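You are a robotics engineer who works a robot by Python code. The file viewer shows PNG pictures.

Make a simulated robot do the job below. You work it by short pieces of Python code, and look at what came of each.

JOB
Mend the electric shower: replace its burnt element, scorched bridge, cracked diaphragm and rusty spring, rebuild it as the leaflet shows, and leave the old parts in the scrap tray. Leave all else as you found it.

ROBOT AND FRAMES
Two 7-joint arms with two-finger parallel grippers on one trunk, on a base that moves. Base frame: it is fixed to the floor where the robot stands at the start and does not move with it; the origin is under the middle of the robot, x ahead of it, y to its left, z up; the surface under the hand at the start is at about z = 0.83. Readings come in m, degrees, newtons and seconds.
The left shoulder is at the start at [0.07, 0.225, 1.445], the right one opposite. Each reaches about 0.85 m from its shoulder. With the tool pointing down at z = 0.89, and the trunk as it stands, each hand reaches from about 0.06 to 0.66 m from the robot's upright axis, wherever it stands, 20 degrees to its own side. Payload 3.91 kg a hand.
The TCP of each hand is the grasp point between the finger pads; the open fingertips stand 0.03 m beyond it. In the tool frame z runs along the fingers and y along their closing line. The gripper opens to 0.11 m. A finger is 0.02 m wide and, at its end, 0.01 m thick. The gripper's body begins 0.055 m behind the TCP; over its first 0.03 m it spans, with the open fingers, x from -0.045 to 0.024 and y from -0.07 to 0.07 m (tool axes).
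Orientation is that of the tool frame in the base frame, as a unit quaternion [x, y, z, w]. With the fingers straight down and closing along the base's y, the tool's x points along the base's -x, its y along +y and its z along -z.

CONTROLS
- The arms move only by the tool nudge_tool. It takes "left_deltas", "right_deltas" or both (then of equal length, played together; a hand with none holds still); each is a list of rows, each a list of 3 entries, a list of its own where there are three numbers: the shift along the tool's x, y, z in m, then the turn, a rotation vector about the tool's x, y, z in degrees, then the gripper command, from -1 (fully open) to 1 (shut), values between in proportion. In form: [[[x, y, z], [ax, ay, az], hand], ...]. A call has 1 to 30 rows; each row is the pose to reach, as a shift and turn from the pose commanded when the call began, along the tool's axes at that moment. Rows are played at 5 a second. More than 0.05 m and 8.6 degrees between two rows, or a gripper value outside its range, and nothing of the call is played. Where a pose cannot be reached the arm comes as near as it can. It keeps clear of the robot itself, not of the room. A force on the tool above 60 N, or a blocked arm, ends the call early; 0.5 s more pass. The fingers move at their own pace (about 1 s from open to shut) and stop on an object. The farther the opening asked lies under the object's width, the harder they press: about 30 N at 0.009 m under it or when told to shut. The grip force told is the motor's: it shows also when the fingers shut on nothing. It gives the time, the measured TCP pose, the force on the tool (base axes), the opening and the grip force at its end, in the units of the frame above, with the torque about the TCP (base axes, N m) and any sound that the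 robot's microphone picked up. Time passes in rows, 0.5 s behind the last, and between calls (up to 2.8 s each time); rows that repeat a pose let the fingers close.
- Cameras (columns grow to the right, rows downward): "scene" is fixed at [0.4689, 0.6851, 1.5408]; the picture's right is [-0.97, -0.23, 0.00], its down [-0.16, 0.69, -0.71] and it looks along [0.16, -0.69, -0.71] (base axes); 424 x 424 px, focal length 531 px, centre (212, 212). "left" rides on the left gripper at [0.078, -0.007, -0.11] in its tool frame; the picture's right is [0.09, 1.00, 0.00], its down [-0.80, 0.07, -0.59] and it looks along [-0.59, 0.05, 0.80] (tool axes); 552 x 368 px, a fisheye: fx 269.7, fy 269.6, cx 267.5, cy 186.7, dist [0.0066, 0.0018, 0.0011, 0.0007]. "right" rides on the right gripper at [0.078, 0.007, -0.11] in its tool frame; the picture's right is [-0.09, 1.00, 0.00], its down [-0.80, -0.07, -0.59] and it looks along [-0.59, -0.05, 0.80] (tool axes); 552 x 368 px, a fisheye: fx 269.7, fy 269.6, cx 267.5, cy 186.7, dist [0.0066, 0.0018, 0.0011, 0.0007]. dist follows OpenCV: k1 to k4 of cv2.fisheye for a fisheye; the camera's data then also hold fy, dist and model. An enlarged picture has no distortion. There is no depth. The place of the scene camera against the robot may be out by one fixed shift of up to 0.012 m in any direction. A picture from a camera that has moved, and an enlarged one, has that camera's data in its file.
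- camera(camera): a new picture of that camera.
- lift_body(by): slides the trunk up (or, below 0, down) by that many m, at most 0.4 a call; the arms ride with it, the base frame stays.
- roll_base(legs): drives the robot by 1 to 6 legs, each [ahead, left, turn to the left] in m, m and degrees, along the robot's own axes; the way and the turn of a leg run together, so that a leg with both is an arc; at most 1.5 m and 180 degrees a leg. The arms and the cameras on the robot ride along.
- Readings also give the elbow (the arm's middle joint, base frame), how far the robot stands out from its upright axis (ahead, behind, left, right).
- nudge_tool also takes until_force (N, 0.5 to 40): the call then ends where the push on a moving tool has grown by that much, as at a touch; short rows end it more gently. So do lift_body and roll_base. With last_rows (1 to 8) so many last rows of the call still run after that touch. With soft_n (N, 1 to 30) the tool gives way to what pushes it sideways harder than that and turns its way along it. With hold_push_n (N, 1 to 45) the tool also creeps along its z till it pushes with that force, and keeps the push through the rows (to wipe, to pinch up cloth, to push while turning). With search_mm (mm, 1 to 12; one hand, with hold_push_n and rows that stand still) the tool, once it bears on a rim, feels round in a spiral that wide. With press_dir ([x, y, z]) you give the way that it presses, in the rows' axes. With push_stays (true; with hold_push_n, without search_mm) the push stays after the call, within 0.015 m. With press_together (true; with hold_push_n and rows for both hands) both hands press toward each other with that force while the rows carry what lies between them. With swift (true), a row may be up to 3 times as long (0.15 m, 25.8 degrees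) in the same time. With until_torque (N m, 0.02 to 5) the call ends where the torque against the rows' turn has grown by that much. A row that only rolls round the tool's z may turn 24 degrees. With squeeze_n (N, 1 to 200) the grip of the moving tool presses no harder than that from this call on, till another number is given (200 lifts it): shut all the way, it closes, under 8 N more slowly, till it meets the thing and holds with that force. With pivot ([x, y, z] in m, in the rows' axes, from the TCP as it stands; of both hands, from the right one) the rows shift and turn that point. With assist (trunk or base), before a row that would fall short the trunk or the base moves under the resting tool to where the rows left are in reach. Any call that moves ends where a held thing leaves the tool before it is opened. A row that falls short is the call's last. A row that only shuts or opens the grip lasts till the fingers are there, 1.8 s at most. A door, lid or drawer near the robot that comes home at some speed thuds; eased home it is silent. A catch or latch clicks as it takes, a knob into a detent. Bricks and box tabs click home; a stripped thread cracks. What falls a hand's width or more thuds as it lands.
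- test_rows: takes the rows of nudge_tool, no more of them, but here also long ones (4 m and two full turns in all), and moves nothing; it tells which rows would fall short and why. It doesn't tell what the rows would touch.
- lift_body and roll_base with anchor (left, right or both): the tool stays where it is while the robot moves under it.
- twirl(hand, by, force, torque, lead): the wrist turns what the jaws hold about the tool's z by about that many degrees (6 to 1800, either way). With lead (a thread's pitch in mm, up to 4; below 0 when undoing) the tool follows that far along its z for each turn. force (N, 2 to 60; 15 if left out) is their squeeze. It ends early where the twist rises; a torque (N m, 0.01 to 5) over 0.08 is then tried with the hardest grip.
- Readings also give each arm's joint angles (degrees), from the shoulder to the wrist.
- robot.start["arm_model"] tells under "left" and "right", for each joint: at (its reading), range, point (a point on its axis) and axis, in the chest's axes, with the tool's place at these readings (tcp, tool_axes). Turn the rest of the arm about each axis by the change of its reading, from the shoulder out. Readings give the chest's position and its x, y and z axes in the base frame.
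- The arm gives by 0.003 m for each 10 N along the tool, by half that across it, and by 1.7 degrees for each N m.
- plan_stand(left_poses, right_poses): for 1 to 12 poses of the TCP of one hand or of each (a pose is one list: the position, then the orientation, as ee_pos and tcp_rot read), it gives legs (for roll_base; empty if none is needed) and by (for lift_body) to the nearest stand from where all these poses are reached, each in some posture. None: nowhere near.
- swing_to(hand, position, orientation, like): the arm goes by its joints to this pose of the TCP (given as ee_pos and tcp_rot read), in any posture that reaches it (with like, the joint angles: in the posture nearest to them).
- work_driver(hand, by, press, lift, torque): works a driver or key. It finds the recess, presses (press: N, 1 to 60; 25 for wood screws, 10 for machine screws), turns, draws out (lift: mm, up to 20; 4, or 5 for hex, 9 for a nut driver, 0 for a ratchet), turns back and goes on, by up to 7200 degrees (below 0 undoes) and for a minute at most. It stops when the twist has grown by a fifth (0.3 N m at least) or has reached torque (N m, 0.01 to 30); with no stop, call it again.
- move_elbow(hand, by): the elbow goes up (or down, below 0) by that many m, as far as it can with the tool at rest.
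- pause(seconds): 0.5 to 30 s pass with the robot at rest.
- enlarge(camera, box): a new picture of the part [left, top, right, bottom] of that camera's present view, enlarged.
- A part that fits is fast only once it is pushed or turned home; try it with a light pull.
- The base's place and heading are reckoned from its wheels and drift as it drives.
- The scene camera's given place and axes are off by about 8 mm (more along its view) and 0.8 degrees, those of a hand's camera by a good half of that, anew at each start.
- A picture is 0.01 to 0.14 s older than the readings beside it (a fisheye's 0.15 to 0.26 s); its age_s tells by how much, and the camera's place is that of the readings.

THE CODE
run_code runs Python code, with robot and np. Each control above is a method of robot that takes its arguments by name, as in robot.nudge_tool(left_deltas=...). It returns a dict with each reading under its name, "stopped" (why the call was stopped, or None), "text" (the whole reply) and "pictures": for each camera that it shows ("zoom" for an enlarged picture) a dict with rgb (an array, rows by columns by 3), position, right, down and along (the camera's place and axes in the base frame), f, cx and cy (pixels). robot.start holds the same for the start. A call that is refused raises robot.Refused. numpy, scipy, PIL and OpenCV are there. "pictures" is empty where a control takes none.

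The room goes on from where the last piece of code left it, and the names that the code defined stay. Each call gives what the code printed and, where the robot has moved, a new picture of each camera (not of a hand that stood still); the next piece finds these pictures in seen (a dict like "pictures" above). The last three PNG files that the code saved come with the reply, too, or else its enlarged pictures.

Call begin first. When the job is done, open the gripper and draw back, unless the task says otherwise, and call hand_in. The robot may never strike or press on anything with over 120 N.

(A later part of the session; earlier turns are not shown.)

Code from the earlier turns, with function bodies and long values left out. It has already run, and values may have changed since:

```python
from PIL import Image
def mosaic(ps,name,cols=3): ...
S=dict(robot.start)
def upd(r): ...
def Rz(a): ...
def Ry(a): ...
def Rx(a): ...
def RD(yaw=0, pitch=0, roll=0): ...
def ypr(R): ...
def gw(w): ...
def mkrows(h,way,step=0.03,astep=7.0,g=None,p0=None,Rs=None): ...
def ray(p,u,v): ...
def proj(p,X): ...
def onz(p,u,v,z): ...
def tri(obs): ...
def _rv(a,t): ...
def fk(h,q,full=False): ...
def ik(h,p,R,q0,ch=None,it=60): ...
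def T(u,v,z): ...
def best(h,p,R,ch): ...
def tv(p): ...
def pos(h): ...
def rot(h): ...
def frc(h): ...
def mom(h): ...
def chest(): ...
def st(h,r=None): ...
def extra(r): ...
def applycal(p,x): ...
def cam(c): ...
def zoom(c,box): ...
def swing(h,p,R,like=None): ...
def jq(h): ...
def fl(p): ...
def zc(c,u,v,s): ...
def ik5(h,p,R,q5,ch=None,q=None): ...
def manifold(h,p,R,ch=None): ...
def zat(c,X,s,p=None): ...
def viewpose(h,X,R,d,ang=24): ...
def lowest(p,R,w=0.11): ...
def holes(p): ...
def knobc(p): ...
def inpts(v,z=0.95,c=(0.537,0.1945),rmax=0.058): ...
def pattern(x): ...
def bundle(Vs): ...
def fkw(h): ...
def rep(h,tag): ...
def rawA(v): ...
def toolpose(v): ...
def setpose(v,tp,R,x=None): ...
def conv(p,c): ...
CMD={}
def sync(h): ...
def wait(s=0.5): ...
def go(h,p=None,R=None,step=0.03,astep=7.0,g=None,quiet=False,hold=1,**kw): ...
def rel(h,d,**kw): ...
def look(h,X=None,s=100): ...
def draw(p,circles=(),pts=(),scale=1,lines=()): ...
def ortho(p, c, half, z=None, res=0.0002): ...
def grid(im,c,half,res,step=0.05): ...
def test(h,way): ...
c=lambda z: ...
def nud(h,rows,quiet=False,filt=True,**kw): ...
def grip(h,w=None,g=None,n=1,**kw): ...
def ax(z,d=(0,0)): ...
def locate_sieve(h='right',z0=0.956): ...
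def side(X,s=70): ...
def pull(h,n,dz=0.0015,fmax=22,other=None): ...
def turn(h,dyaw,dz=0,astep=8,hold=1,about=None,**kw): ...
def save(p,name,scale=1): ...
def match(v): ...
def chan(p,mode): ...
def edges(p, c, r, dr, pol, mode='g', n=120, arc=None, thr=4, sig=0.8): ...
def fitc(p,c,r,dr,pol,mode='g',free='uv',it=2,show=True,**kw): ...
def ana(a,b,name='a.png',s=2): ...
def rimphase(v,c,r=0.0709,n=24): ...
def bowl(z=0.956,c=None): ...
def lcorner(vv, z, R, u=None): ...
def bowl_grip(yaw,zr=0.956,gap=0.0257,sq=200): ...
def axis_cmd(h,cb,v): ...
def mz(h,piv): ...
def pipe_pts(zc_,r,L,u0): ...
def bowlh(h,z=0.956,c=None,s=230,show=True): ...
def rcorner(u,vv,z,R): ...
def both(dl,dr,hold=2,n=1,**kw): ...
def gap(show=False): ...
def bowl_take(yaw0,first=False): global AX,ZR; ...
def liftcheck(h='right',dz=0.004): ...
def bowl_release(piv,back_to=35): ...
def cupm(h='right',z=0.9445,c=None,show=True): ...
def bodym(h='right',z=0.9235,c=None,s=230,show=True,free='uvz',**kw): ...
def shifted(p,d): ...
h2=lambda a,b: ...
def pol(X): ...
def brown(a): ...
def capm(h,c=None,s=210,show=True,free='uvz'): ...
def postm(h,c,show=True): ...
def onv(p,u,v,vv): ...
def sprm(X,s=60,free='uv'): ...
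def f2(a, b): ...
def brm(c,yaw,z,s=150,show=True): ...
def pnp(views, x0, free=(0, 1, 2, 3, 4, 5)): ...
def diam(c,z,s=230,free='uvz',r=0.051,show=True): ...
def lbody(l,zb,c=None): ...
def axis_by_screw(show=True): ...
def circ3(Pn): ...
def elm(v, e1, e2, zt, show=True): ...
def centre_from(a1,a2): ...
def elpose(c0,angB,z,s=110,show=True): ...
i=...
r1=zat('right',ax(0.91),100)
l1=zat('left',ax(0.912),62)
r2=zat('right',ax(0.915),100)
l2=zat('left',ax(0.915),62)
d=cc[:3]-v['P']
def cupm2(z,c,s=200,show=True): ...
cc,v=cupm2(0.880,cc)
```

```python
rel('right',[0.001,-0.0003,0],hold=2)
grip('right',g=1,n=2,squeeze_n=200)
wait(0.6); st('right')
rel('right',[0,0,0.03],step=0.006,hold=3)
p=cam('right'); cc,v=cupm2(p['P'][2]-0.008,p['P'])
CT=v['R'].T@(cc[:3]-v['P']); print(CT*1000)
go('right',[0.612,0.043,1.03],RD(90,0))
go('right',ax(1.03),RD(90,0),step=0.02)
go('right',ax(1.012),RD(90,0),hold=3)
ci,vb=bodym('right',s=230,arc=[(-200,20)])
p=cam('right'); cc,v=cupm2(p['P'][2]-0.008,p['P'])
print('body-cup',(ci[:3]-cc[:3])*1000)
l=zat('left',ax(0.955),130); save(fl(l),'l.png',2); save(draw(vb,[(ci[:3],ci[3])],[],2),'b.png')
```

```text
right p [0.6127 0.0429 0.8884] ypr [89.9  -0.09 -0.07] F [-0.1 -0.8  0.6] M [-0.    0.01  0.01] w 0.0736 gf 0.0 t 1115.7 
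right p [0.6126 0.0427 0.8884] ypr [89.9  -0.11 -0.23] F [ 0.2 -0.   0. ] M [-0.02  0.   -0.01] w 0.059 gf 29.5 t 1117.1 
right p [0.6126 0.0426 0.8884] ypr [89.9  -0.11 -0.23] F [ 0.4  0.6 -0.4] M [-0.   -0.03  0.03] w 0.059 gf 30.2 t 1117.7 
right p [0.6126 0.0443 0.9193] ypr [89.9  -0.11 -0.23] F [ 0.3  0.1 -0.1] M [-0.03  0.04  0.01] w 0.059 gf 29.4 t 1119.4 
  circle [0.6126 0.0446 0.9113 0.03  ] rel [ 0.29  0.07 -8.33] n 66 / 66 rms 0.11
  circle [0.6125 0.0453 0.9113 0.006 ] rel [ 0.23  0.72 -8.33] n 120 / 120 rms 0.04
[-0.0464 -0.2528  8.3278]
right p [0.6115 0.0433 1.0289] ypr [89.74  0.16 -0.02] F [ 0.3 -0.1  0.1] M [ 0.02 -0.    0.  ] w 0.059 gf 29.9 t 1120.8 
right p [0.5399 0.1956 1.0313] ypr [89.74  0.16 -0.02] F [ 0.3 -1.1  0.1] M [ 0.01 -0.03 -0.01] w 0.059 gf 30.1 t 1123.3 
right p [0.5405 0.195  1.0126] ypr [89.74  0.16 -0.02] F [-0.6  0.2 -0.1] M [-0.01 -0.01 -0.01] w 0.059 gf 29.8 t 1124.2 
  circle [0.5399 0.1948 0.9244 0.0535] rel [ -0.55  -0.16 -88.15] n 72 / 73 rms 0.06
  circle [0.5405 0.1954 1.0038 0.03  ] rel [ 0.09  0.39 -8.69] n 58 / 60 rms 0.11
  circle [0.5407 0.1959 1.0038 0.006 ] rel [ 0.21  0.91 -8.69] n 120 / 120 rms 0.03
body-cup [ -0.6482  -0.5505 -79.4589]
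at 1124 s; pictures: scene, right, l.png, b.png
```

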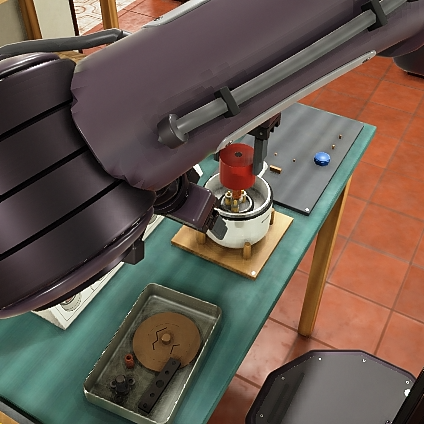

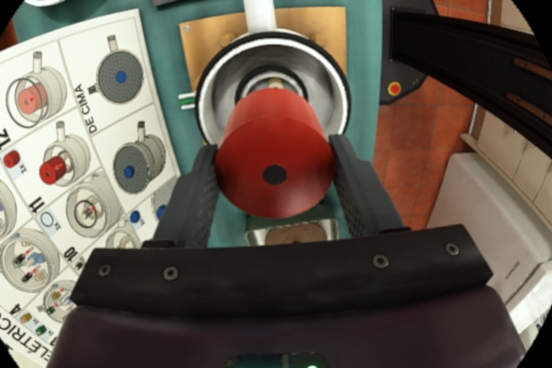

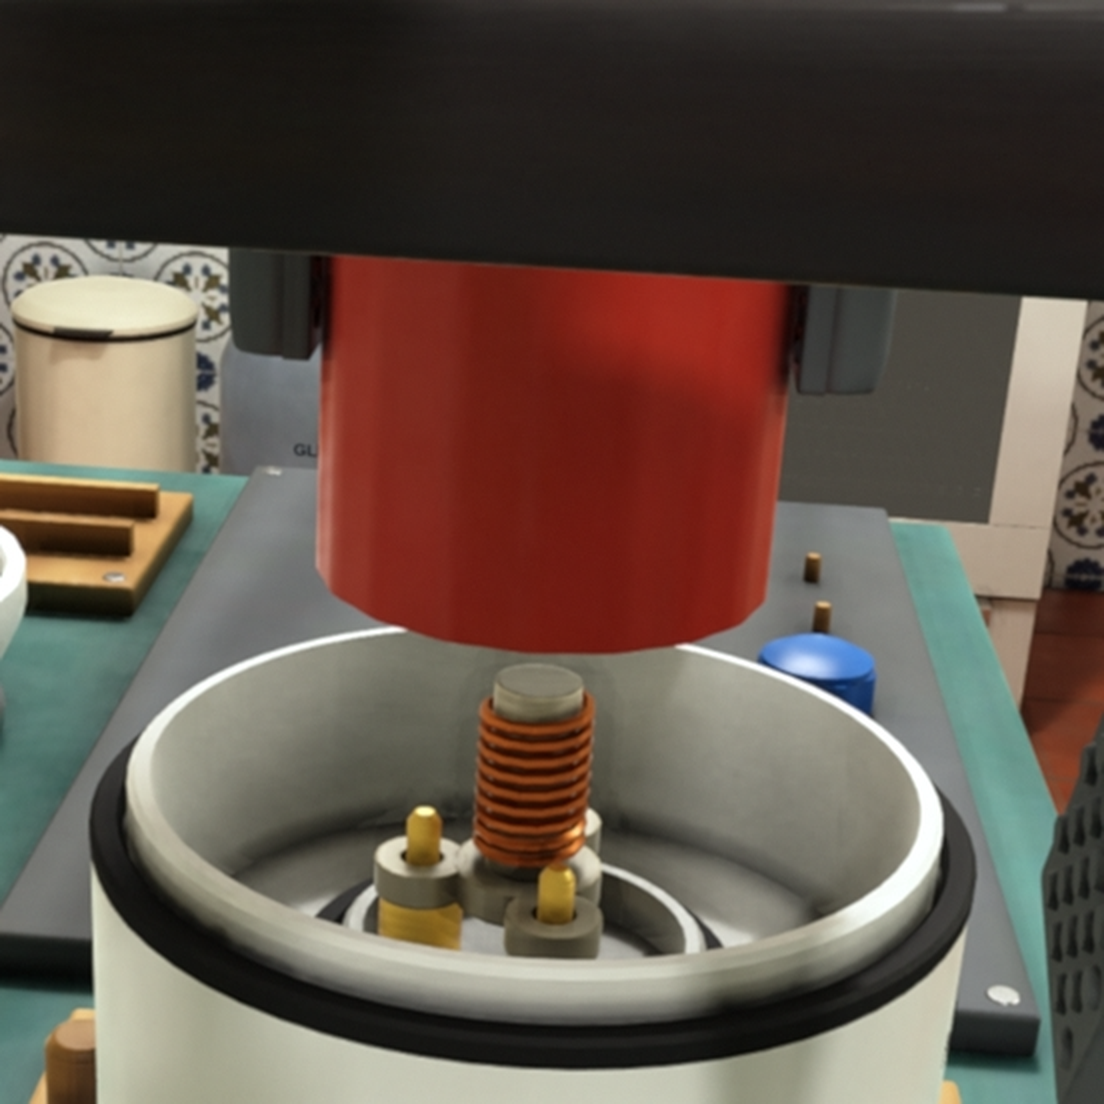

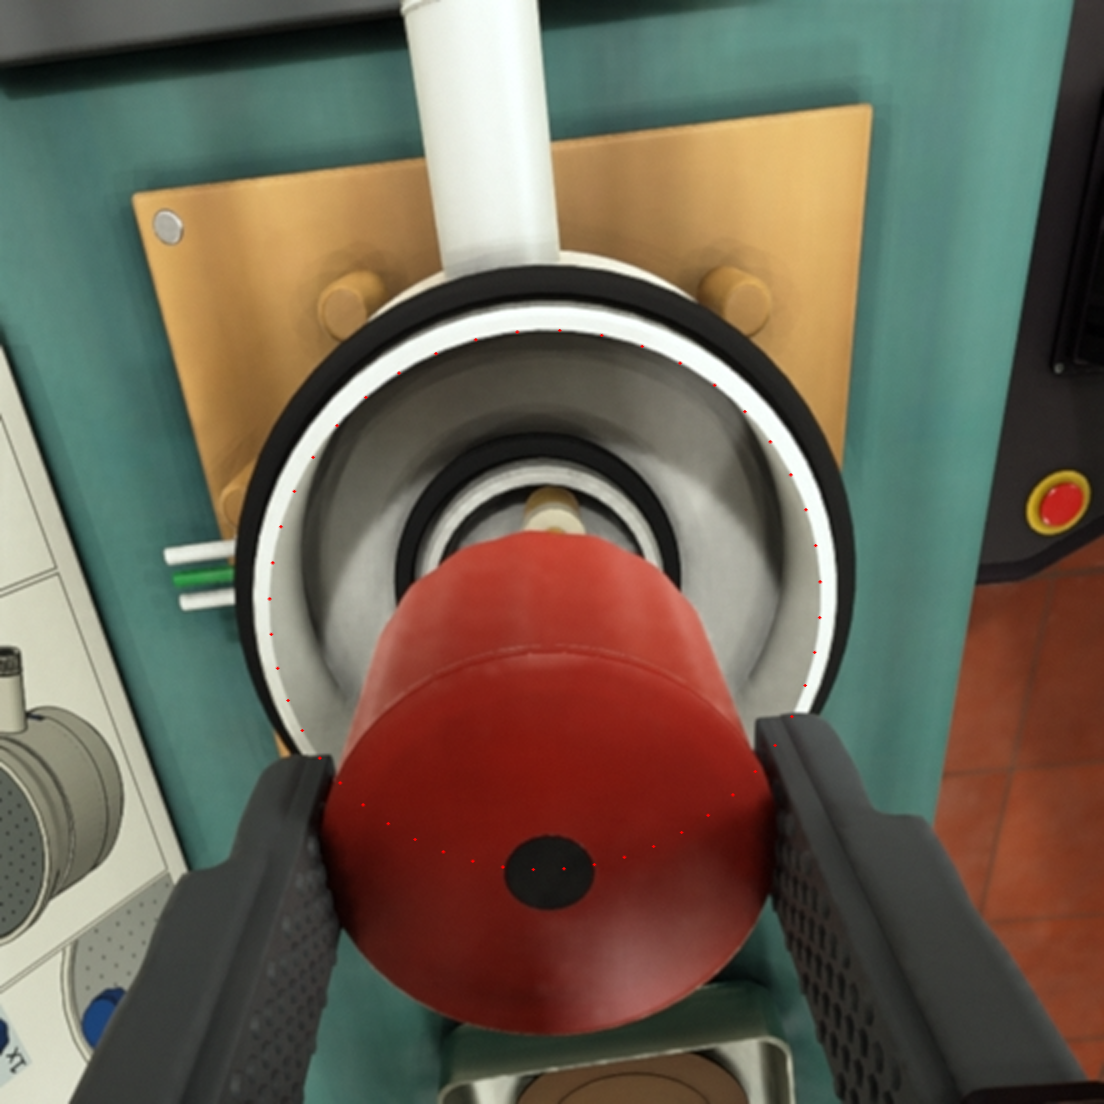

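```python
def cupoff(show=False,arc=None):
    az=ypr(CMD['right'][1])[0]-180
    ci,vb=bodym('right',s=270,arc=[(az-110,az+110)],show=show)
    d=ci[:3]-(vb['P']+vb['R']@CT); print('body-cup',np.round(d*1000,2),'axis',ci[:2]); return d,ci,vb
rel('right',[-0.0006,-0.0004,-0.034],step=0.007,hold=3,until_force=3)
d,ci,vb=cupoff()
rel('right',[d[0],d[1],-0.016],step=0.004,hold=3,until_force=3)
d,ci,vb=cupoff()
l=zat('left',ax(0.925),130); save(fl(l),'l.png',1); save(zat('right',ax(0.905),170),'b.png',2)
```

```text
right p [0.5391 0.1942 0.9783] ypr [89.74  0.16 -0.02] F [-0.7 -0.2 -0.4] M [0.   0.   0.01] w 0.059 gf 29.6 t 1126.3 
body-cup [  0.07   0.31 -45.62] axis [0.5401 0.195 ]
right p [0.54   0.1946 0.9614] ypr [89.74  0.16 -0.02] F [0.4 0.9 0.5] M [-0.    0.01  0.02] w 0.059 gf 30.3 t 1128.1 
body-cup [  0.42   0.08 -28.93] axis [0.5403 0.1953]
at 1128 s; pictures: scene, right, l.png, b.png
```

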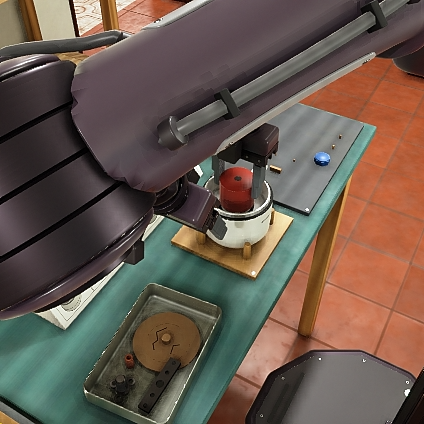

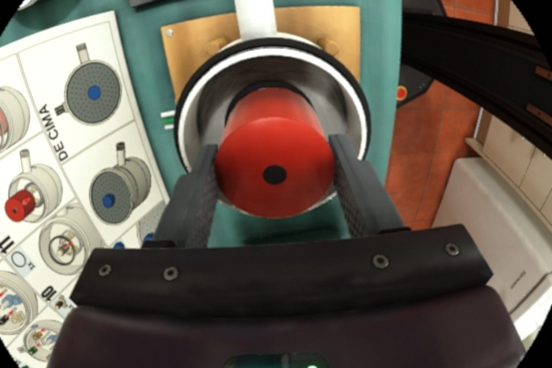

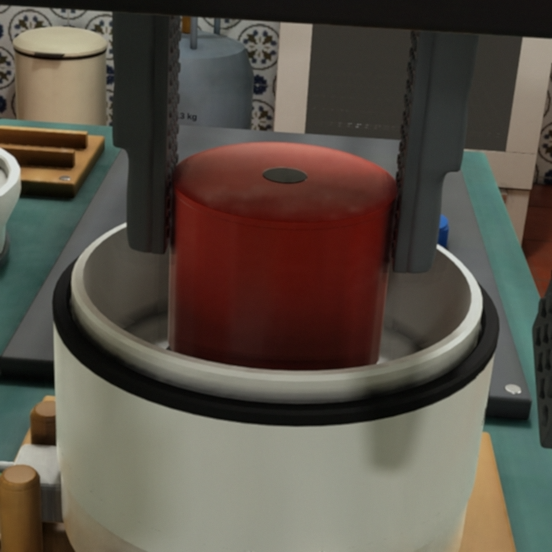

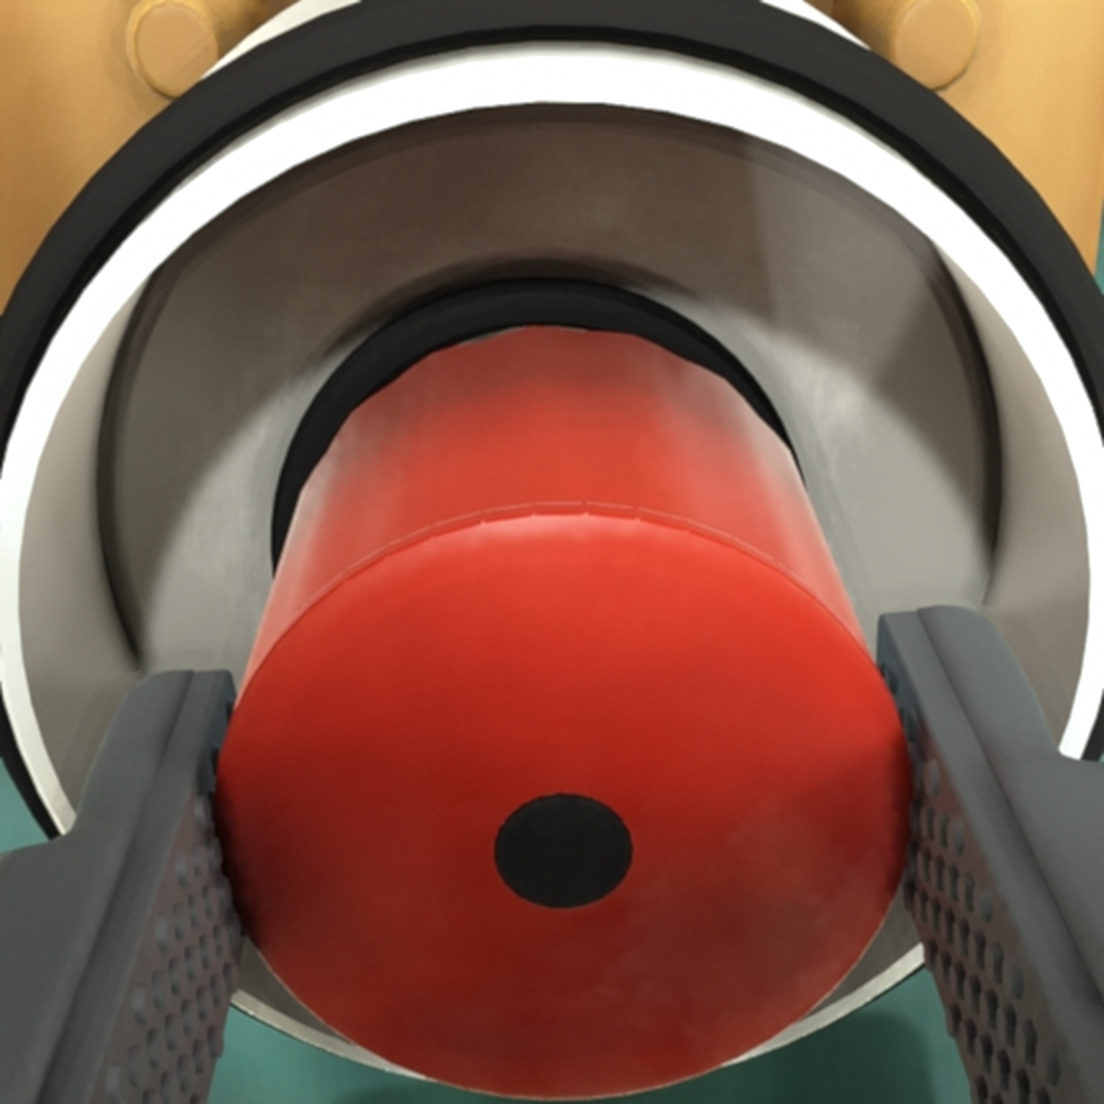

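```python
go('left',[0.54,0.365,0.985],RD(-90,-52),hold=2)
rel('right',[0.0004,0,-0.001],hold=2)
r=rel('right',[0,0,-0.009],step=0.001,hold=1,until_force=3)
d,ci,vb=cupoff()
print(S['right_joints'] if 'right_joints' in S else jq('right'))
l=zat('left',ax(0.935),130); save(fl(l),'l.png',1); save(zat('right',ax(0.905),170),'b.png',2)
```

```text
left p [0.5404 0.365  0.9875] ypr [-90.01 -51.85   0.  ] F [ 0.  -0.8  0.9] M [ 0.   -0.01  0.  ] w 0.0801 gf 0.0 t 1129.4 
right p [0.5397 0.1944 0.9598] ypr [89.74  0.16 -0.02] F [ 0.6  0.1 -0.3] M [0.01 0.02 0.  ] w 0.059 gf 30.1 t 1130.5 
  >> stopped in row 5 (right hand): the force on the tool changed by as much as was asked; the commanded pose now lies on the row's line, as far along as the tool got
right p [0.5396 0.1956 0.957 ] ypr [89.74  0.16 -0.02] F [ 0.2 -1.1 -0.3] M [-0.01  0.01  0.  ] w 0.059 gf 29.8 t 1132.0 STOP stopped in row 5 (right hand): the force on the tool changed by as much as was asked; the commanded pose now lies on the row's line, as far along as the tool got
body-cup [ -0.03   0.33 -23.65] axis [0.5398 0.1953]
right q [74.2, 7.1, -117.1, 93.3, -61.8, -17.4, 85.4] elbow [ 0.5584 -0.0596  1.3556]
None
at 1132 s; pictures: scene, right, left, l.png, b.png
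```

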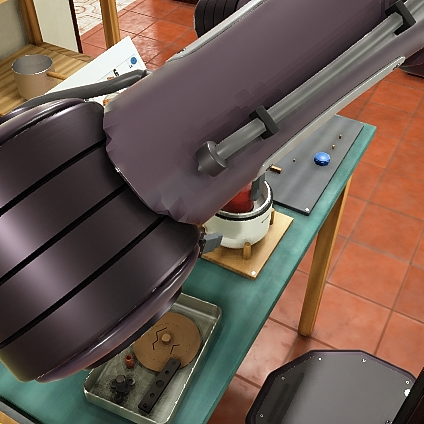

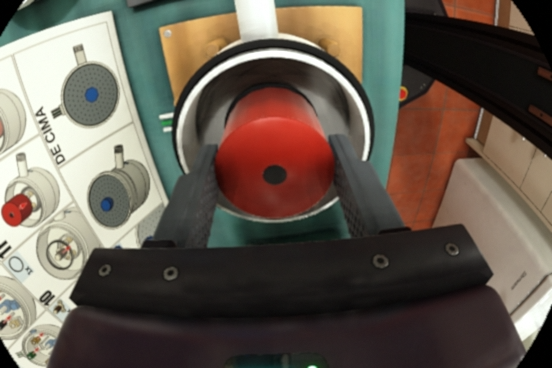

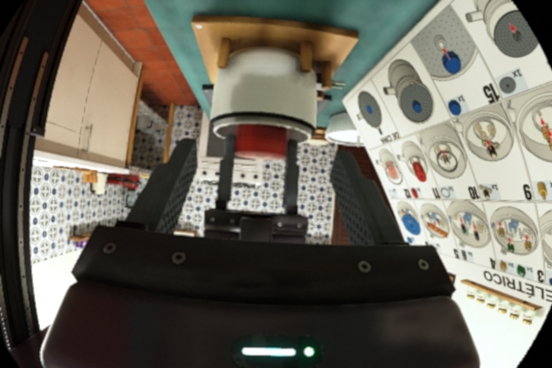

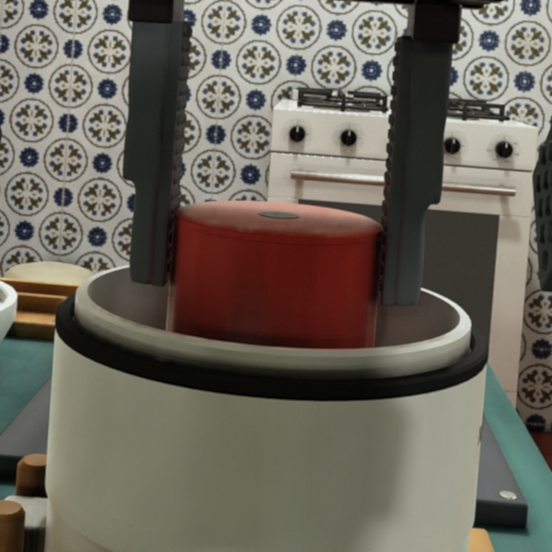

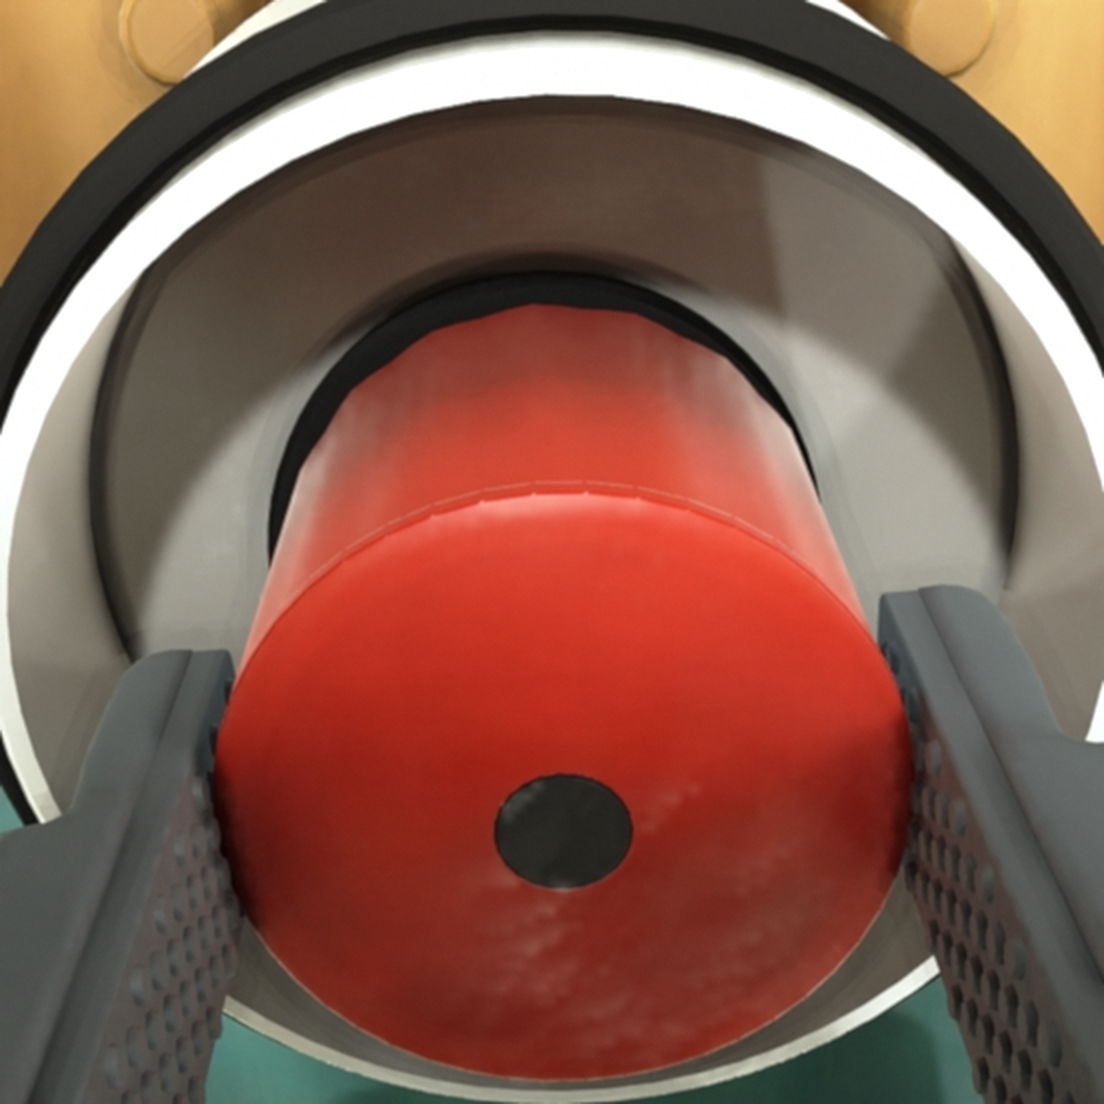

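```python
rel('right',[0,0,-0.0012],hold=2)
for i in range(3):
    r=turn('right',-20,dz=-0.0001,astep=10,hold=2,until_torque=0.3)
    if r['stopped']: break
d,ci,vb=cupoff()
```

```text
right p [0.5394 0.1955 0.9569] ypr [89.74  0.14 -0.18] F [ 0.8 -1.   1.4] M [-0.01 -0.01 -0.02] w 0.059 gf 29.9 t 1132.7 
right p [0.5395 0.1957 0.9568] ypr [70.26 -0.05  0.1 ] F [-1.7  0.8  1.3] M [0.05 0.   0.07] w 0.059 gf 29.5 t 1133.6 
right p [0.5395 0.1956 0.9567] ypr [49.97 -0.07  0.22] F [-0.8  1.8  2.1] M [ 0.08 -0.04  0.06] w 0.059 gf 30.1 t 1134.5 
right p [0.5396 0.1956 0.9566] ypr [30.14  0.1   0.13] F [-1.5  0.8  2.4] M [ 0.03 -0.02  0.  ] w 0.059 gf 29.9 t 1135.4 
body-cup [  0.23   0.28 -23.29] axis [0.5398 0.1953]
at 1135 s; pictures: scene, right, 1601_zoom.png
```

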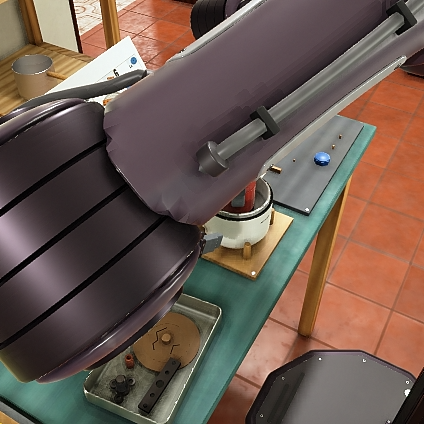

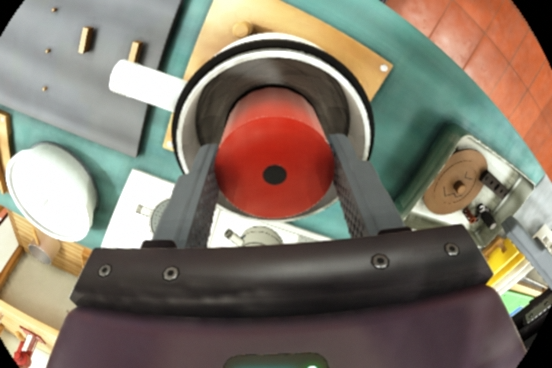

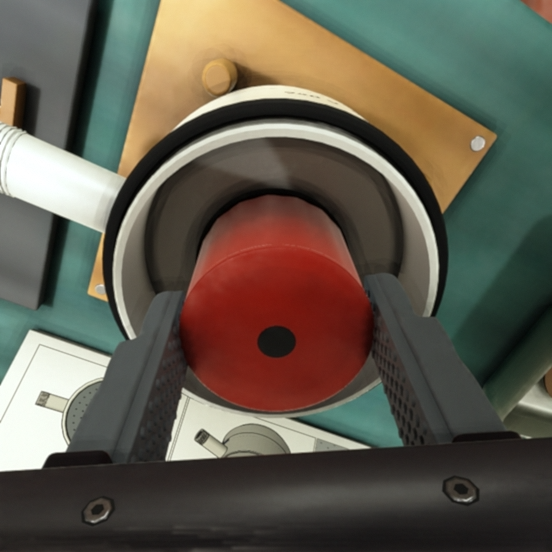

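```python
TOT=60
def cup_stroke(back=180,tq=0.2,push=0.0012,pitch=0.0017):
    global TOT
    rel('right',[0,0,push],hold=1,quiet=True)
    grip('right',w=0.069,n=2)
    turn('right',back,astep=20,hold=2)
    d,ci,vb=cupoff()
    az=ypr(CMD['right'][1])[0]
    go('right',CMD['right'][0]+[d[0],d[1],0],RD(az,0),hold=2,quiet=True)
    grip('right',g=1,n=2); wait(0.5)
    rel('right',[0,0,-push],hold=1,quiet=True)
    n=int(round(back/60))
    for i in range(n):
        y0=ypr(rot('right'))[0]
        r=turn('right',-60,dz=-pitch/6,astep=10,hold=1,until_torque=tq)
        TOT+=((y0-ypr(rot('right'))[0])+180)%360-180
        if r['stopped']: break
    d,ci,vb=cupoff(); print('TOT',TOT); return r
r=cup_stroke()
if not r['stopped']: r=cup_stroke()
```

```text
right p [0.54   0.1953 0.957 ] ypr [30.25  0.23  0.03] F [-0.5 -0.   0.4] M [0.   0.02 0.02] w 0.0692 gf 0.1 t 1137.6 
right p [0.5404 0.194  0.9559] ypr [-149.86    0.14   -0.21] F [ 0.8 -0.5  1. ] M [-0.02  0.01 -0.01] w 0.0692 gf 0.0 t 1139.9 
body-cup [ -1.2    0.27 -23.51] axis [0.5393 0.1945]
right p [0.5397 0.1948 0.956 ] ypr [-150.22    0.01   -0.11] F [ 0.1 -0.6 -0.7] M [ 0.   -0.04  0.01] w 0.0591 gf 30.0 t 1141.8 
right p [0.5383 0.1945 0.9555] ypr [149.84  -0.09  -0.21] F [-1.6  2.2  1.1] M [0.05 0.02 0.04] w 0.0591 gf 29.8 t 1144.4 
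right p [0.5381 0.1942 0.9551] ypr [89.9   0.07 -0.09] F [0.6 0.9 1.1] M [ 0.07 -0.05  0.09] w 0.0591 gf 30.1 t 1145.9 
right p [0.5387 0.1948 0.9545] ypr [29.89  0.01 -0.11] F [1.6 1.  1.2] M [0.1  0.01 0.05] w 0.0591 gf 30.0 t 1147.4 
body-cup [  0.31   0.18 -22.36] axis [0.5392 0.1952]
TOT 239.8862754356453
right p [0.5386 0.1947 0.9567] ypr [30.14  0.01 -0.11] F [0.3 0.1 0.3] M [ 0.03 -0.   -0.01] w 0.0693 gf 0.1 t 1148.8 
right p [0.5391 0.1956 0.9554] ypr [-149.99    0.      0.  ] F [ 0.1 -1.   0.3] M [-0.02  0.01 -0.01] w 0.0693 gf 0.0 t 1151.1 
body-cup [ -1.32  -0.21 -23.36] axis [0.5377 0.1954]
right p [0.5383 0.1945 0.9553] ypr [-149.75   -0.11   -0.01] F [ 0.5  0.5 -0.4] M [-0.03  0.06  0.02] w 0.0592 gf 30.2 t 1153.0 
right p [0.5378 0.1956 0.9553] ypr [149.84  -0.15  -0.06] F [0.1 1.8 1.9] M [ 0.08 -0.01  0.03] w 0.0592 gf 29.8 t 1155.6 
right p [0.5388 0.1954 0.9549] ypr [90.15 -0.18 -0.14] F [1.9 3.2 3.8] M [0.12 0.02 0.05] w 0.0592 gf 29.9 t 1157.2 
right p [0.5392 0.1944 0.9559] ypr [29.9  -0.45 -0.06] F [3.9 2.3 3.4] M [ 0.2  -0.13  0.06] w 0.0592 gf 30.0 t 1158.8 
body-cup [ -0.68  -0.41 -21.79] axis [0.5384 0.1939]
TOT 420.2412809336132
at 1159 s; pictures: scene, 1616_zoom.png, 1621_zoom.png, 1630_zoom.png
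```

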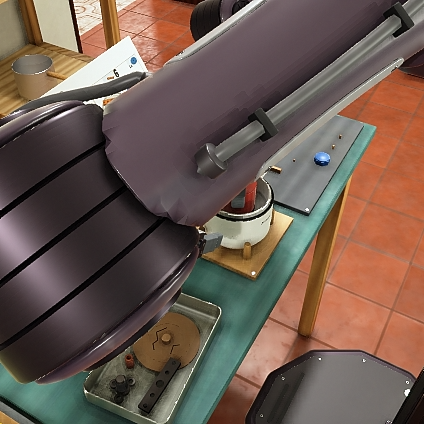

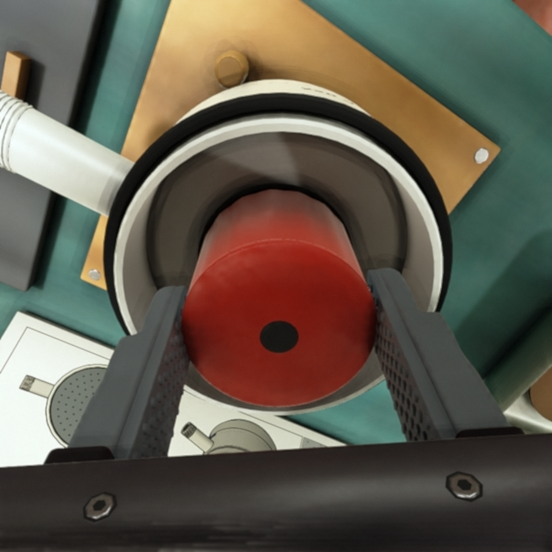

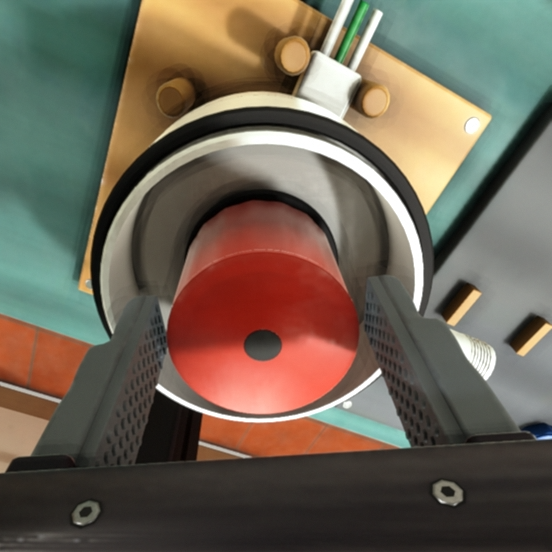

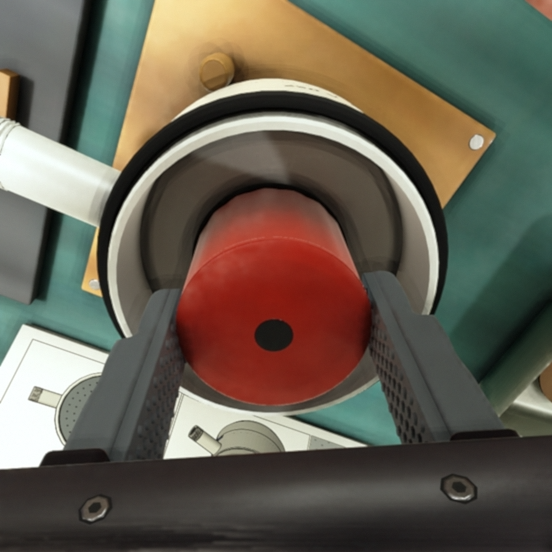

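```python
print(CMD['right'][0])
def cuph():
    az=ypr(CMD['right'][1])[0]-180
    ci,vb=bodym('right',s=270,arc=[(az-110,az+110)],show=False)
    cd=fitc(vb,[ci[0],ci[1],ci[2]+0.022],0.006,0.003,+1,'red',free='uv',show=False)
    # dot on the body's axis -> height
    o,dv=ray(vb,*proj(vb,cd[:3])); t=((ci[:2]-o[:2])@dv[:2])/(dv[:2]@dv[:2]); z=o[2]+t*dv[2]
    print('  dot above body rim %.2f'%((z-ci[2])*1000),'axis',ci[:3],'rel',np.round((ci[:3]-vb['P'])*1000,2)); return z-ci[2]
cuph()
def cup_stroke(back=180,tq=0.2,push=0.001,pitch=0.0017,xy=(0.5398,0.195)):
    global TOT
    go('right',[xy[0],xy[1],CMD['right'][0][2]+push],RD(ypr(CMD['right'][1])[0],0),hold=1,quiet=True)
    grip('right',w=0.069,n=2)
    turn('right',back,astep=20,hold=2)
    grip('right',g=1,n=2); wait(0.5)
    rel('right',[0,0,-push],hold=1,quiet=True)
    n=int(round(back/45))
    for i in range(n):
        y0=ypr(rot('right'))[0]
        r=turn('right',-45,dz=-pitch/8,astep=7.5,hold=1,until_torque=tq)
        TOT+=((y0-ypr(rot('right'))[0])+180)%360-180
        if r['stopped'] or mom('right')[2]>0.2: break
    cuph(); print('TOT',TOT); return r
r=cup_stroke()
```

```text
[0.5371 0.195  0.9537]
  dot above body rim 21.45 axis [0.5384 0.1939 0.9258] rel [ -0.44  -0.58 -30.11]
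right p [0.5402 0.1942 0.9536] ypr [30.01  0.11  0.01] F [-0.1  0.1  0.6] M [0.02 0.01 0.01] w 0.069 gf 0.1 t 1160.4 
right p [0.5403 0.1941 0.9541] ypr [-150.11    0.01   -0.11] F [ 0.2 -0.2 -0.9] M [-0.03  0.   -0.01] w 0.069 gf 0.0 t 1162.8 
right p [0.5407 0.1943 0.9539] ypr [-150.11   -0.1    -0.13] F [-0.1  0.5 -0.1] M [-0.03  0.07  0.  ] w 0.0591 gf 30.2 t 1164.0 
right p [0.5395 0.1952 0.9546] ypr [164.68  -0.11   0.03] F [ 0.9 -0.3  1.8] M [0.03 0.02 0.03] w 0.0591 gf 29.7 t 1166.6 
right p [0.5393 0.1949 0.9543] ypr [120.06  -0.02   0.16] F [-0.6 -1.1  0.7] M [0.06 0.02 0.07] w 0.0591 gf 30.2 t 1168.1 
right p [0.5395 0.1953 0.9541] ypr [75.18 -0.16  0.04] F [-0.7  0.9  1.5] M [ 0.04 -0.02  0.04] w 0.0591 gf 30.0 t 1169.7 
right p [0.5402 0.1957 0.9522] ypr [30.14 -0.03  0.23] F [-2.6  1.3  1.2] M [0.05 0.01 0.08] w 0.0591 gf 30.3 t 1171.2 
  dot above body rim 20.64 axis [0.5421 0.1969 0.9248] rel [  1.86   1.   -28.74]
TOT 599.9999893269173
at 1171 s; pictures: scene, 1633_zoom.png, 1645_zoom.png
```

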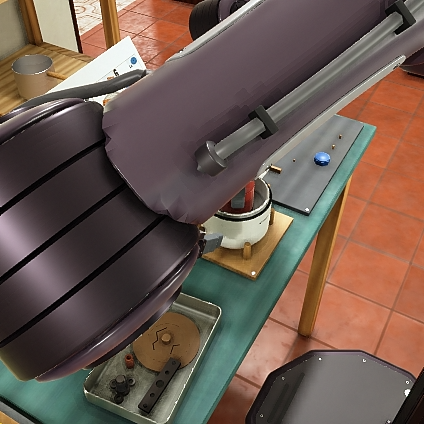

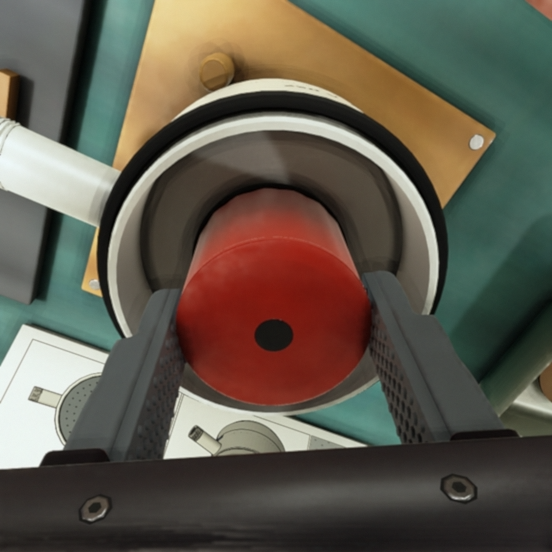

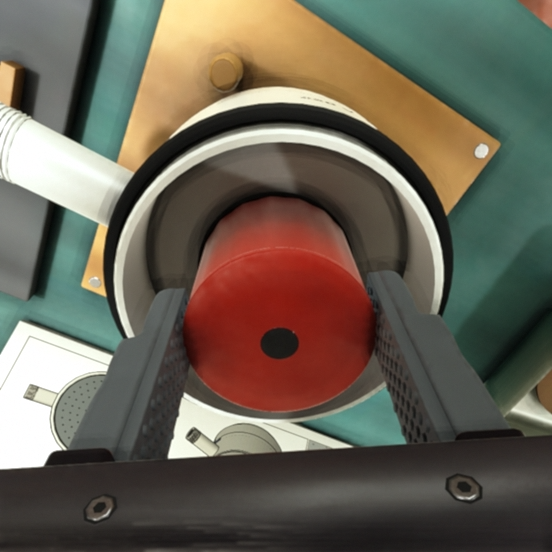

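```python
go('right',[0.5405,0.1955,CMD['right'][0][2]+0.001],None,hold=1)
grip('right',w=0.069,n=2)
turn('right',170,astep=20,hold=2)
d,ci,vb=cupoff()
rel('right',[d[0]*0.8,d[1]*0.8,0],hold=2)
grip('right',g=1,n=2); wait(0.5)
cuph()
rel('right',[0,0,-0.0008],hold=1,quiet=True)
for i in range(11):
    y0=ypr(rot('right'))[0]
    r=turn('right',-15,dz=-0.00006,astep=5,hold=2)
    TOT+=((y0-ypr(rot('right'))[0])+180)%360-180
    if r['stopped'] or mom('right')[2]>0.18: break
cuph(); print(TOT)
```

```text
right p [0.5407 0.1955 0.9523] ypr [30.25  0.09  0.24] F [-0.4  0.4 -0.4] M [0.07 0.05 0.03] w 0.0591 gf 30.0 t 1171.6 
right p [0.5406 0.196  0.952 ] ypr [30.25  0.09  0.24] F [ 0.  -0.8  0. ] M [-0.    0.01 -0.01] w 0.0689 gf 0.0 t 1172.6 
right p [0.5418 0.195  0.9538] ypr [-159.53   -0.      0.11] F [-0.4 -0.2 -0.5] M [0.02 0.02 0.01] w 0.0689 gf 0.0 t 1174.9 
body-cup [ -0.21  -0.35 -22.42] axis [0.5416 0.195 ]
right p [0.5418 0.1953 0.9539] ypr [-159.76   -0.12    0.11] F [0.6 0.2 0.1] M [-0.03  0.01 -0.01] w 0.0689 gf 0.1 t 1175.6 
right p [0.5403 0.196  0.9551] ypr [-159.76    0.23   -0.11] F [0.6 0.7 2.2] M [ 0.06 -0.02  0.01] w 0.0581 gf 30.0 t 1177.0 
  dot above body rim 20.75 axis [0.5401 0.1961 0.9248] rel [ -0.28   0.3  -30.39]
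right p [0.5402 0.1959 0.9549] ypr [-174.67    0.22   -0.14] F [-0.6  2.3  8.2] M [-0.01 -0.    0.03] w 0.0581 gf 29.5 t 1179.1 
right p [0.5402 0.1956 0.9549] ypr [170.12   0.31  -0.19] F [0.5 2.  7.6] M [-0.16 -0.02  0.05] w 0.0581 gf 29.6 t 1180.2 
right p [0.5403 0.196  0.9548] ypr [155.29   0.21  -0.08] F [-1.3  1.7  7.3] M [-0.06 -0.01  0.03] w 0.0581 gf 30.0 t 1181.3 
right p [0.5401 0.196  0.9547] ypr [140.21   0.3   -0.16] F [1.1 3.  6.9] M [-0.08  0.04  0.03] w 0.0581 gf 30.1 t 1182.4 
right p [0.5402 0.1955 0.9548] ypr [125.28  -0.04  -0.25] F [0.3 1.5 4.6] M [-0.09 -0.12  0.01] w 0.0581 gf 29.2 t 1183.6 
right p [0.5402 0.1956 0.9546] ypr [110.21   0.     0.  ] F [1.8 1.7 6.7] M [-0.21 -0.06  0.06] w 0.0581 gf 29.9 t 1184.7 
right p [0.5401 0.1957 0.9546] ypr [95.61  0.23 -0.1 ] F [1.2 1.6 4.7] M [-0.06  0.02  0.14] w 0.0581 gf 29.6 t 1186.0 
right p [0.5414 0.1971 0.9539] ypr [80.93  0.    0.  ] F [0.4 3.1 6.4] M [-0.05 -0.03  0.45] w 0.0581 gf 29.9 t 1187.0 
  dot above body rim 19.95 axis [0.5415 0.1968 0.9243] rel [  0.29   0.25 -29.68]
719.3083672364853
at 1187 s; pictures: scene, right, 1651_zoom.png, 1656_zoom.png, 1667_zoom.png
```

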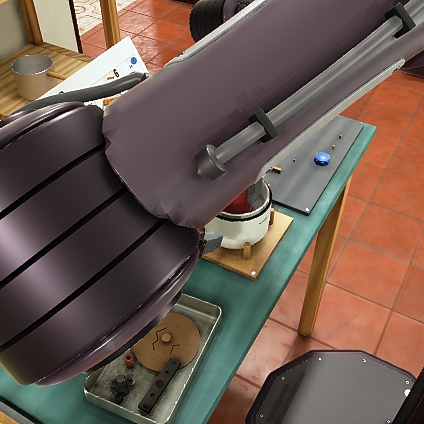

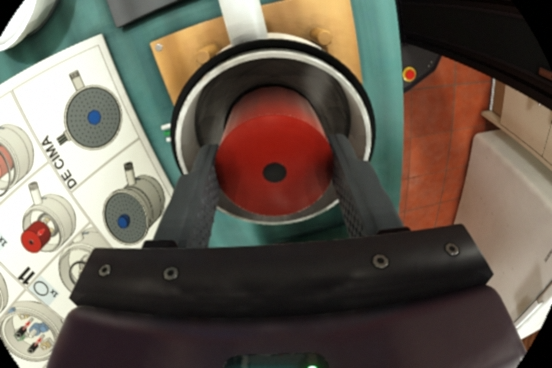

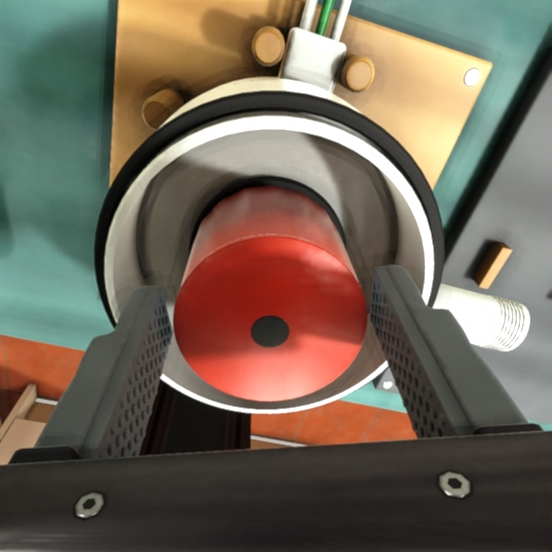

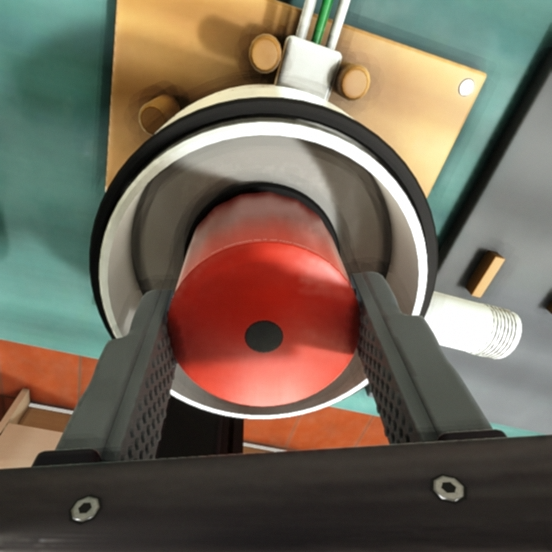

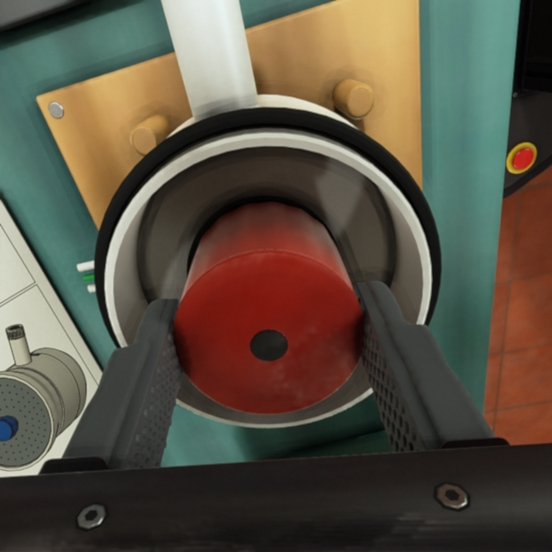

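```python
def mzm():
    r=wait(0.5); return mom('right')[2]
print(mzm())
for i in range(4):
    r=turn('right',-2.5,astep=2.5,hold=3); m=np.mean([mom('right')[2],mzm()]); print('m',m)
    if r['stopped'] or m>0.54: break
cuph()
r=turn('right',3,astep=1.5,hold=2)
for i in range(6):
    r=rel('right',[0,0,0.001],hold=2,quiet=True); print(i,pos('right'),np.round(frc('right'),1),np.round(mom('right'),2))
    if frc('right')[2]<-3.0: break
cuph()
```

```text
0.26000000000000006
right p [0.5414 0.1971 0.9539] ypr [78.52 -0.16  0.04] F [-0.8  3.9  6.3] M [0.01 0.   0.35] w 0.0581 gf 29.6 t 1188.4 
m 0.29500000000000004
right p [0.5415 0.197  0.9539] ypr [76.   -0.11  0.2 ] F [0.7 3.2 3.4] M [0.03 0.01 0.4 ] w 0.0581 gf 29.6 t 1189.8 
m 0.3450000000000001
right p [0.5414 0.1969 0.954 ] ypr [73.74 -0.16  0.05] F [0.8 3.9 3.5] M [-0.02  0.03  0.52] w 0.0581 gf 29.9 t 1191.2 
m 0.4700000000000001
right p [0.5413 0.1968 0.9539] ypr [71.03 -0.31  0.1 ] F [0.5 2.9 7. ] M [0.05 0.01 0.5 ] w 0.0582 gf 30.0 t 1192.6 
m 0.4750000000000001
  dot above body rim 20.00 axis [0.5406 0.1969 0.9246] rel [  0.32   0.53 -29.66]
right p [0.54   0.1956 0.9537] ypr [72.97  0.05  0.16] F [-0.1  2.5  5.1] M [-0.02 -0.01 -0.05] w 0.0582 gf 29.7 t 1194.0 
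0 [0.54   0.1955 0.9537] [-0.9  1.   2.5] [ 0.02 -0.   -0.01]
1 [0.5401 0.1955 0.9537] [-2.   0.9  2.4] [0.04 0.03 0.02]
2 [0.5406 0.1956 0.9556] [0.3 0.5 0.3] [ 0.02 -0.   -0.02]
3 [0.5419 0.1949 0.9569] [-0.7  0.9  0.5] [0.01 0.02 0.01]
4 [0.5406 0.1946 0.9563] [-0.3 -0.2  0.1] [-0.    0.04  0.02]
5 [0.5401 0.196  0.958 ] [ 0.1 -0.7 -4.3] [-0.05  0.03 -0.01]
  dot above body rim 20.06 axis [0.5406 0.1959 0.9278] rel [  0.25   0.4  -29.61]
at 1199 s; pictures: scene, right, 1679_zoom.png, 1688_zoom.png
```

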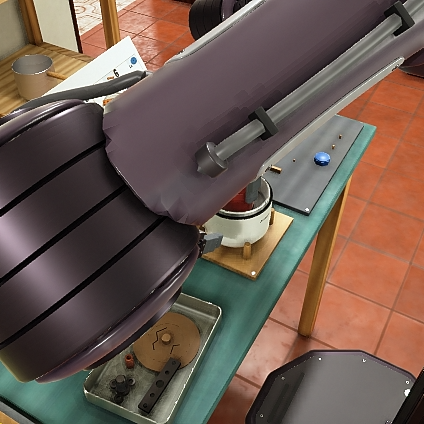

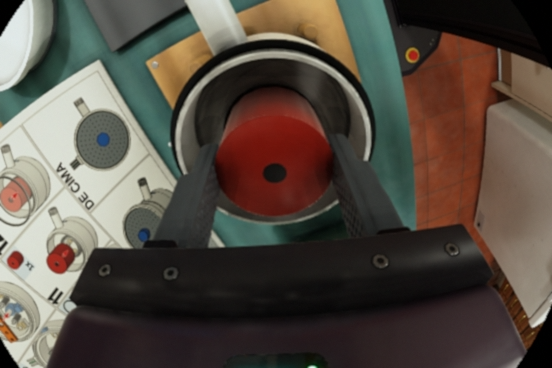

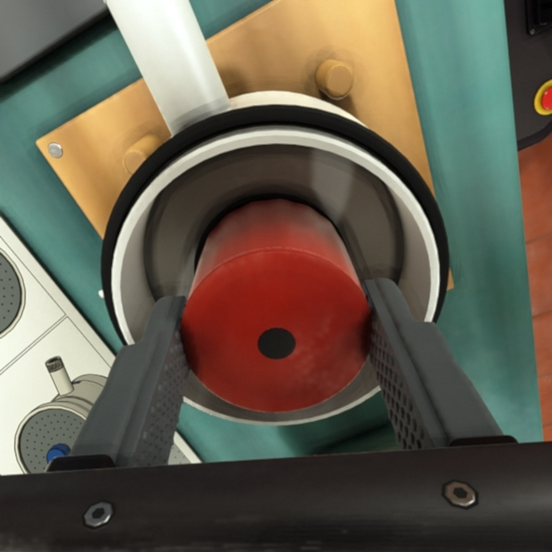

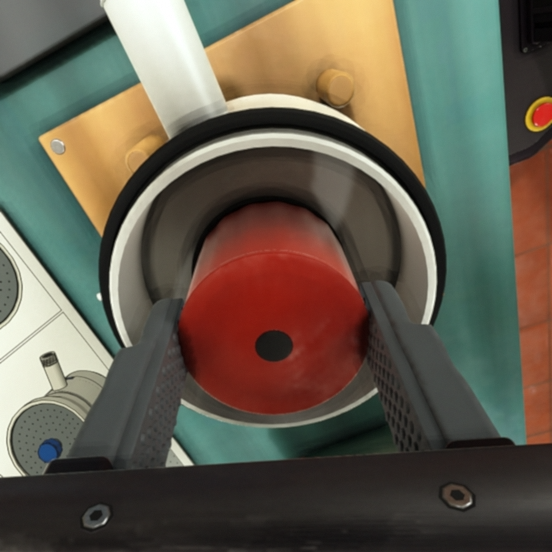

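```python
rel('right',[0,0,-0.0045],step=0.0015,hold=2)
for i in range(8):
    r=turn('right',-2.5,astep=2.5,hold=3); m1=mom('right')[2]; m=mzm(); print('m',m1,m)
    if r['stopped'] or min(m,m1)>0.5 or max(m,m1)>0.6: break
cuph()
r=turn('right',3,astep=1.5,hold=2)
```

```text
right p [0.5392 0.1952 0.9536] ypr [72.97 -0.16  0.05] F [ 0.3 -1.1 -1.7] M [-0.01 -0.01  0.  ] w 0.0582 gf 30.0 t 1200.1 
right p [0.5402 0.1971 0.9551] ypr [70.77 -0.11  0.2 ] F [ 1.   2.3 -0.6] M [ 0.09 -0.05  0.23] w 0.0582 gf 29.6 t 1201.0 
m 0.23000000000000007 0.15000000000000002
right p [0.5397 0.1973 0.9552] ypr [69.08 -0.31  0.1 ] F [ 0.2  3.3 -2.8] M [0.18 0.05 0.54] w 0.0582 gf 30.2 t 1202.4 
m 0.5400000000000001 0.4500000000000001
right p [0.5394 0.1959 0.9549] ypr [66.41 -0.36 -0.04] F [ 0.8  3.  -1.8] M [0.19 0.02 0.56] w 0.0582 gf 29.9 t 1203.8 
m 0.5600000000000002 0.4200000000000001
right p [0.5394 0.1956 0.955 ] ypr [64.41 -0.45  0.17] F [-0.1  3.  -1.9] M [0.13 0.06 0.56] w 0.0579 gf 29.8 t 1205.2 
m 0.5600000000000002 0.46000000000000013
right p [0.5391 0.1957 0.9551] ypr [61.79 -0.19  0.17] F [-0.8  2.5 -1.6] M [0.2  0.1  0.64] w 0.0579 gf 29.2 t 1206.6 
m 0.6400000000000001 0.5100000000000001
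  dot above body rim 19.87 axis [0.5395 0.1972 0.9252] rel [  0.5    1.04 -29.82]
right p [0.5418 0.196  0.9543] ypr [63.28  0.15 -0.06] F [-0.9 -0.6  2.7] M [-0.27  0.2  -0.05] w 0.0579 gf 28.9 t 1208.6
at 1209 s; pictures: scene, right, 1702_zoom.png
```

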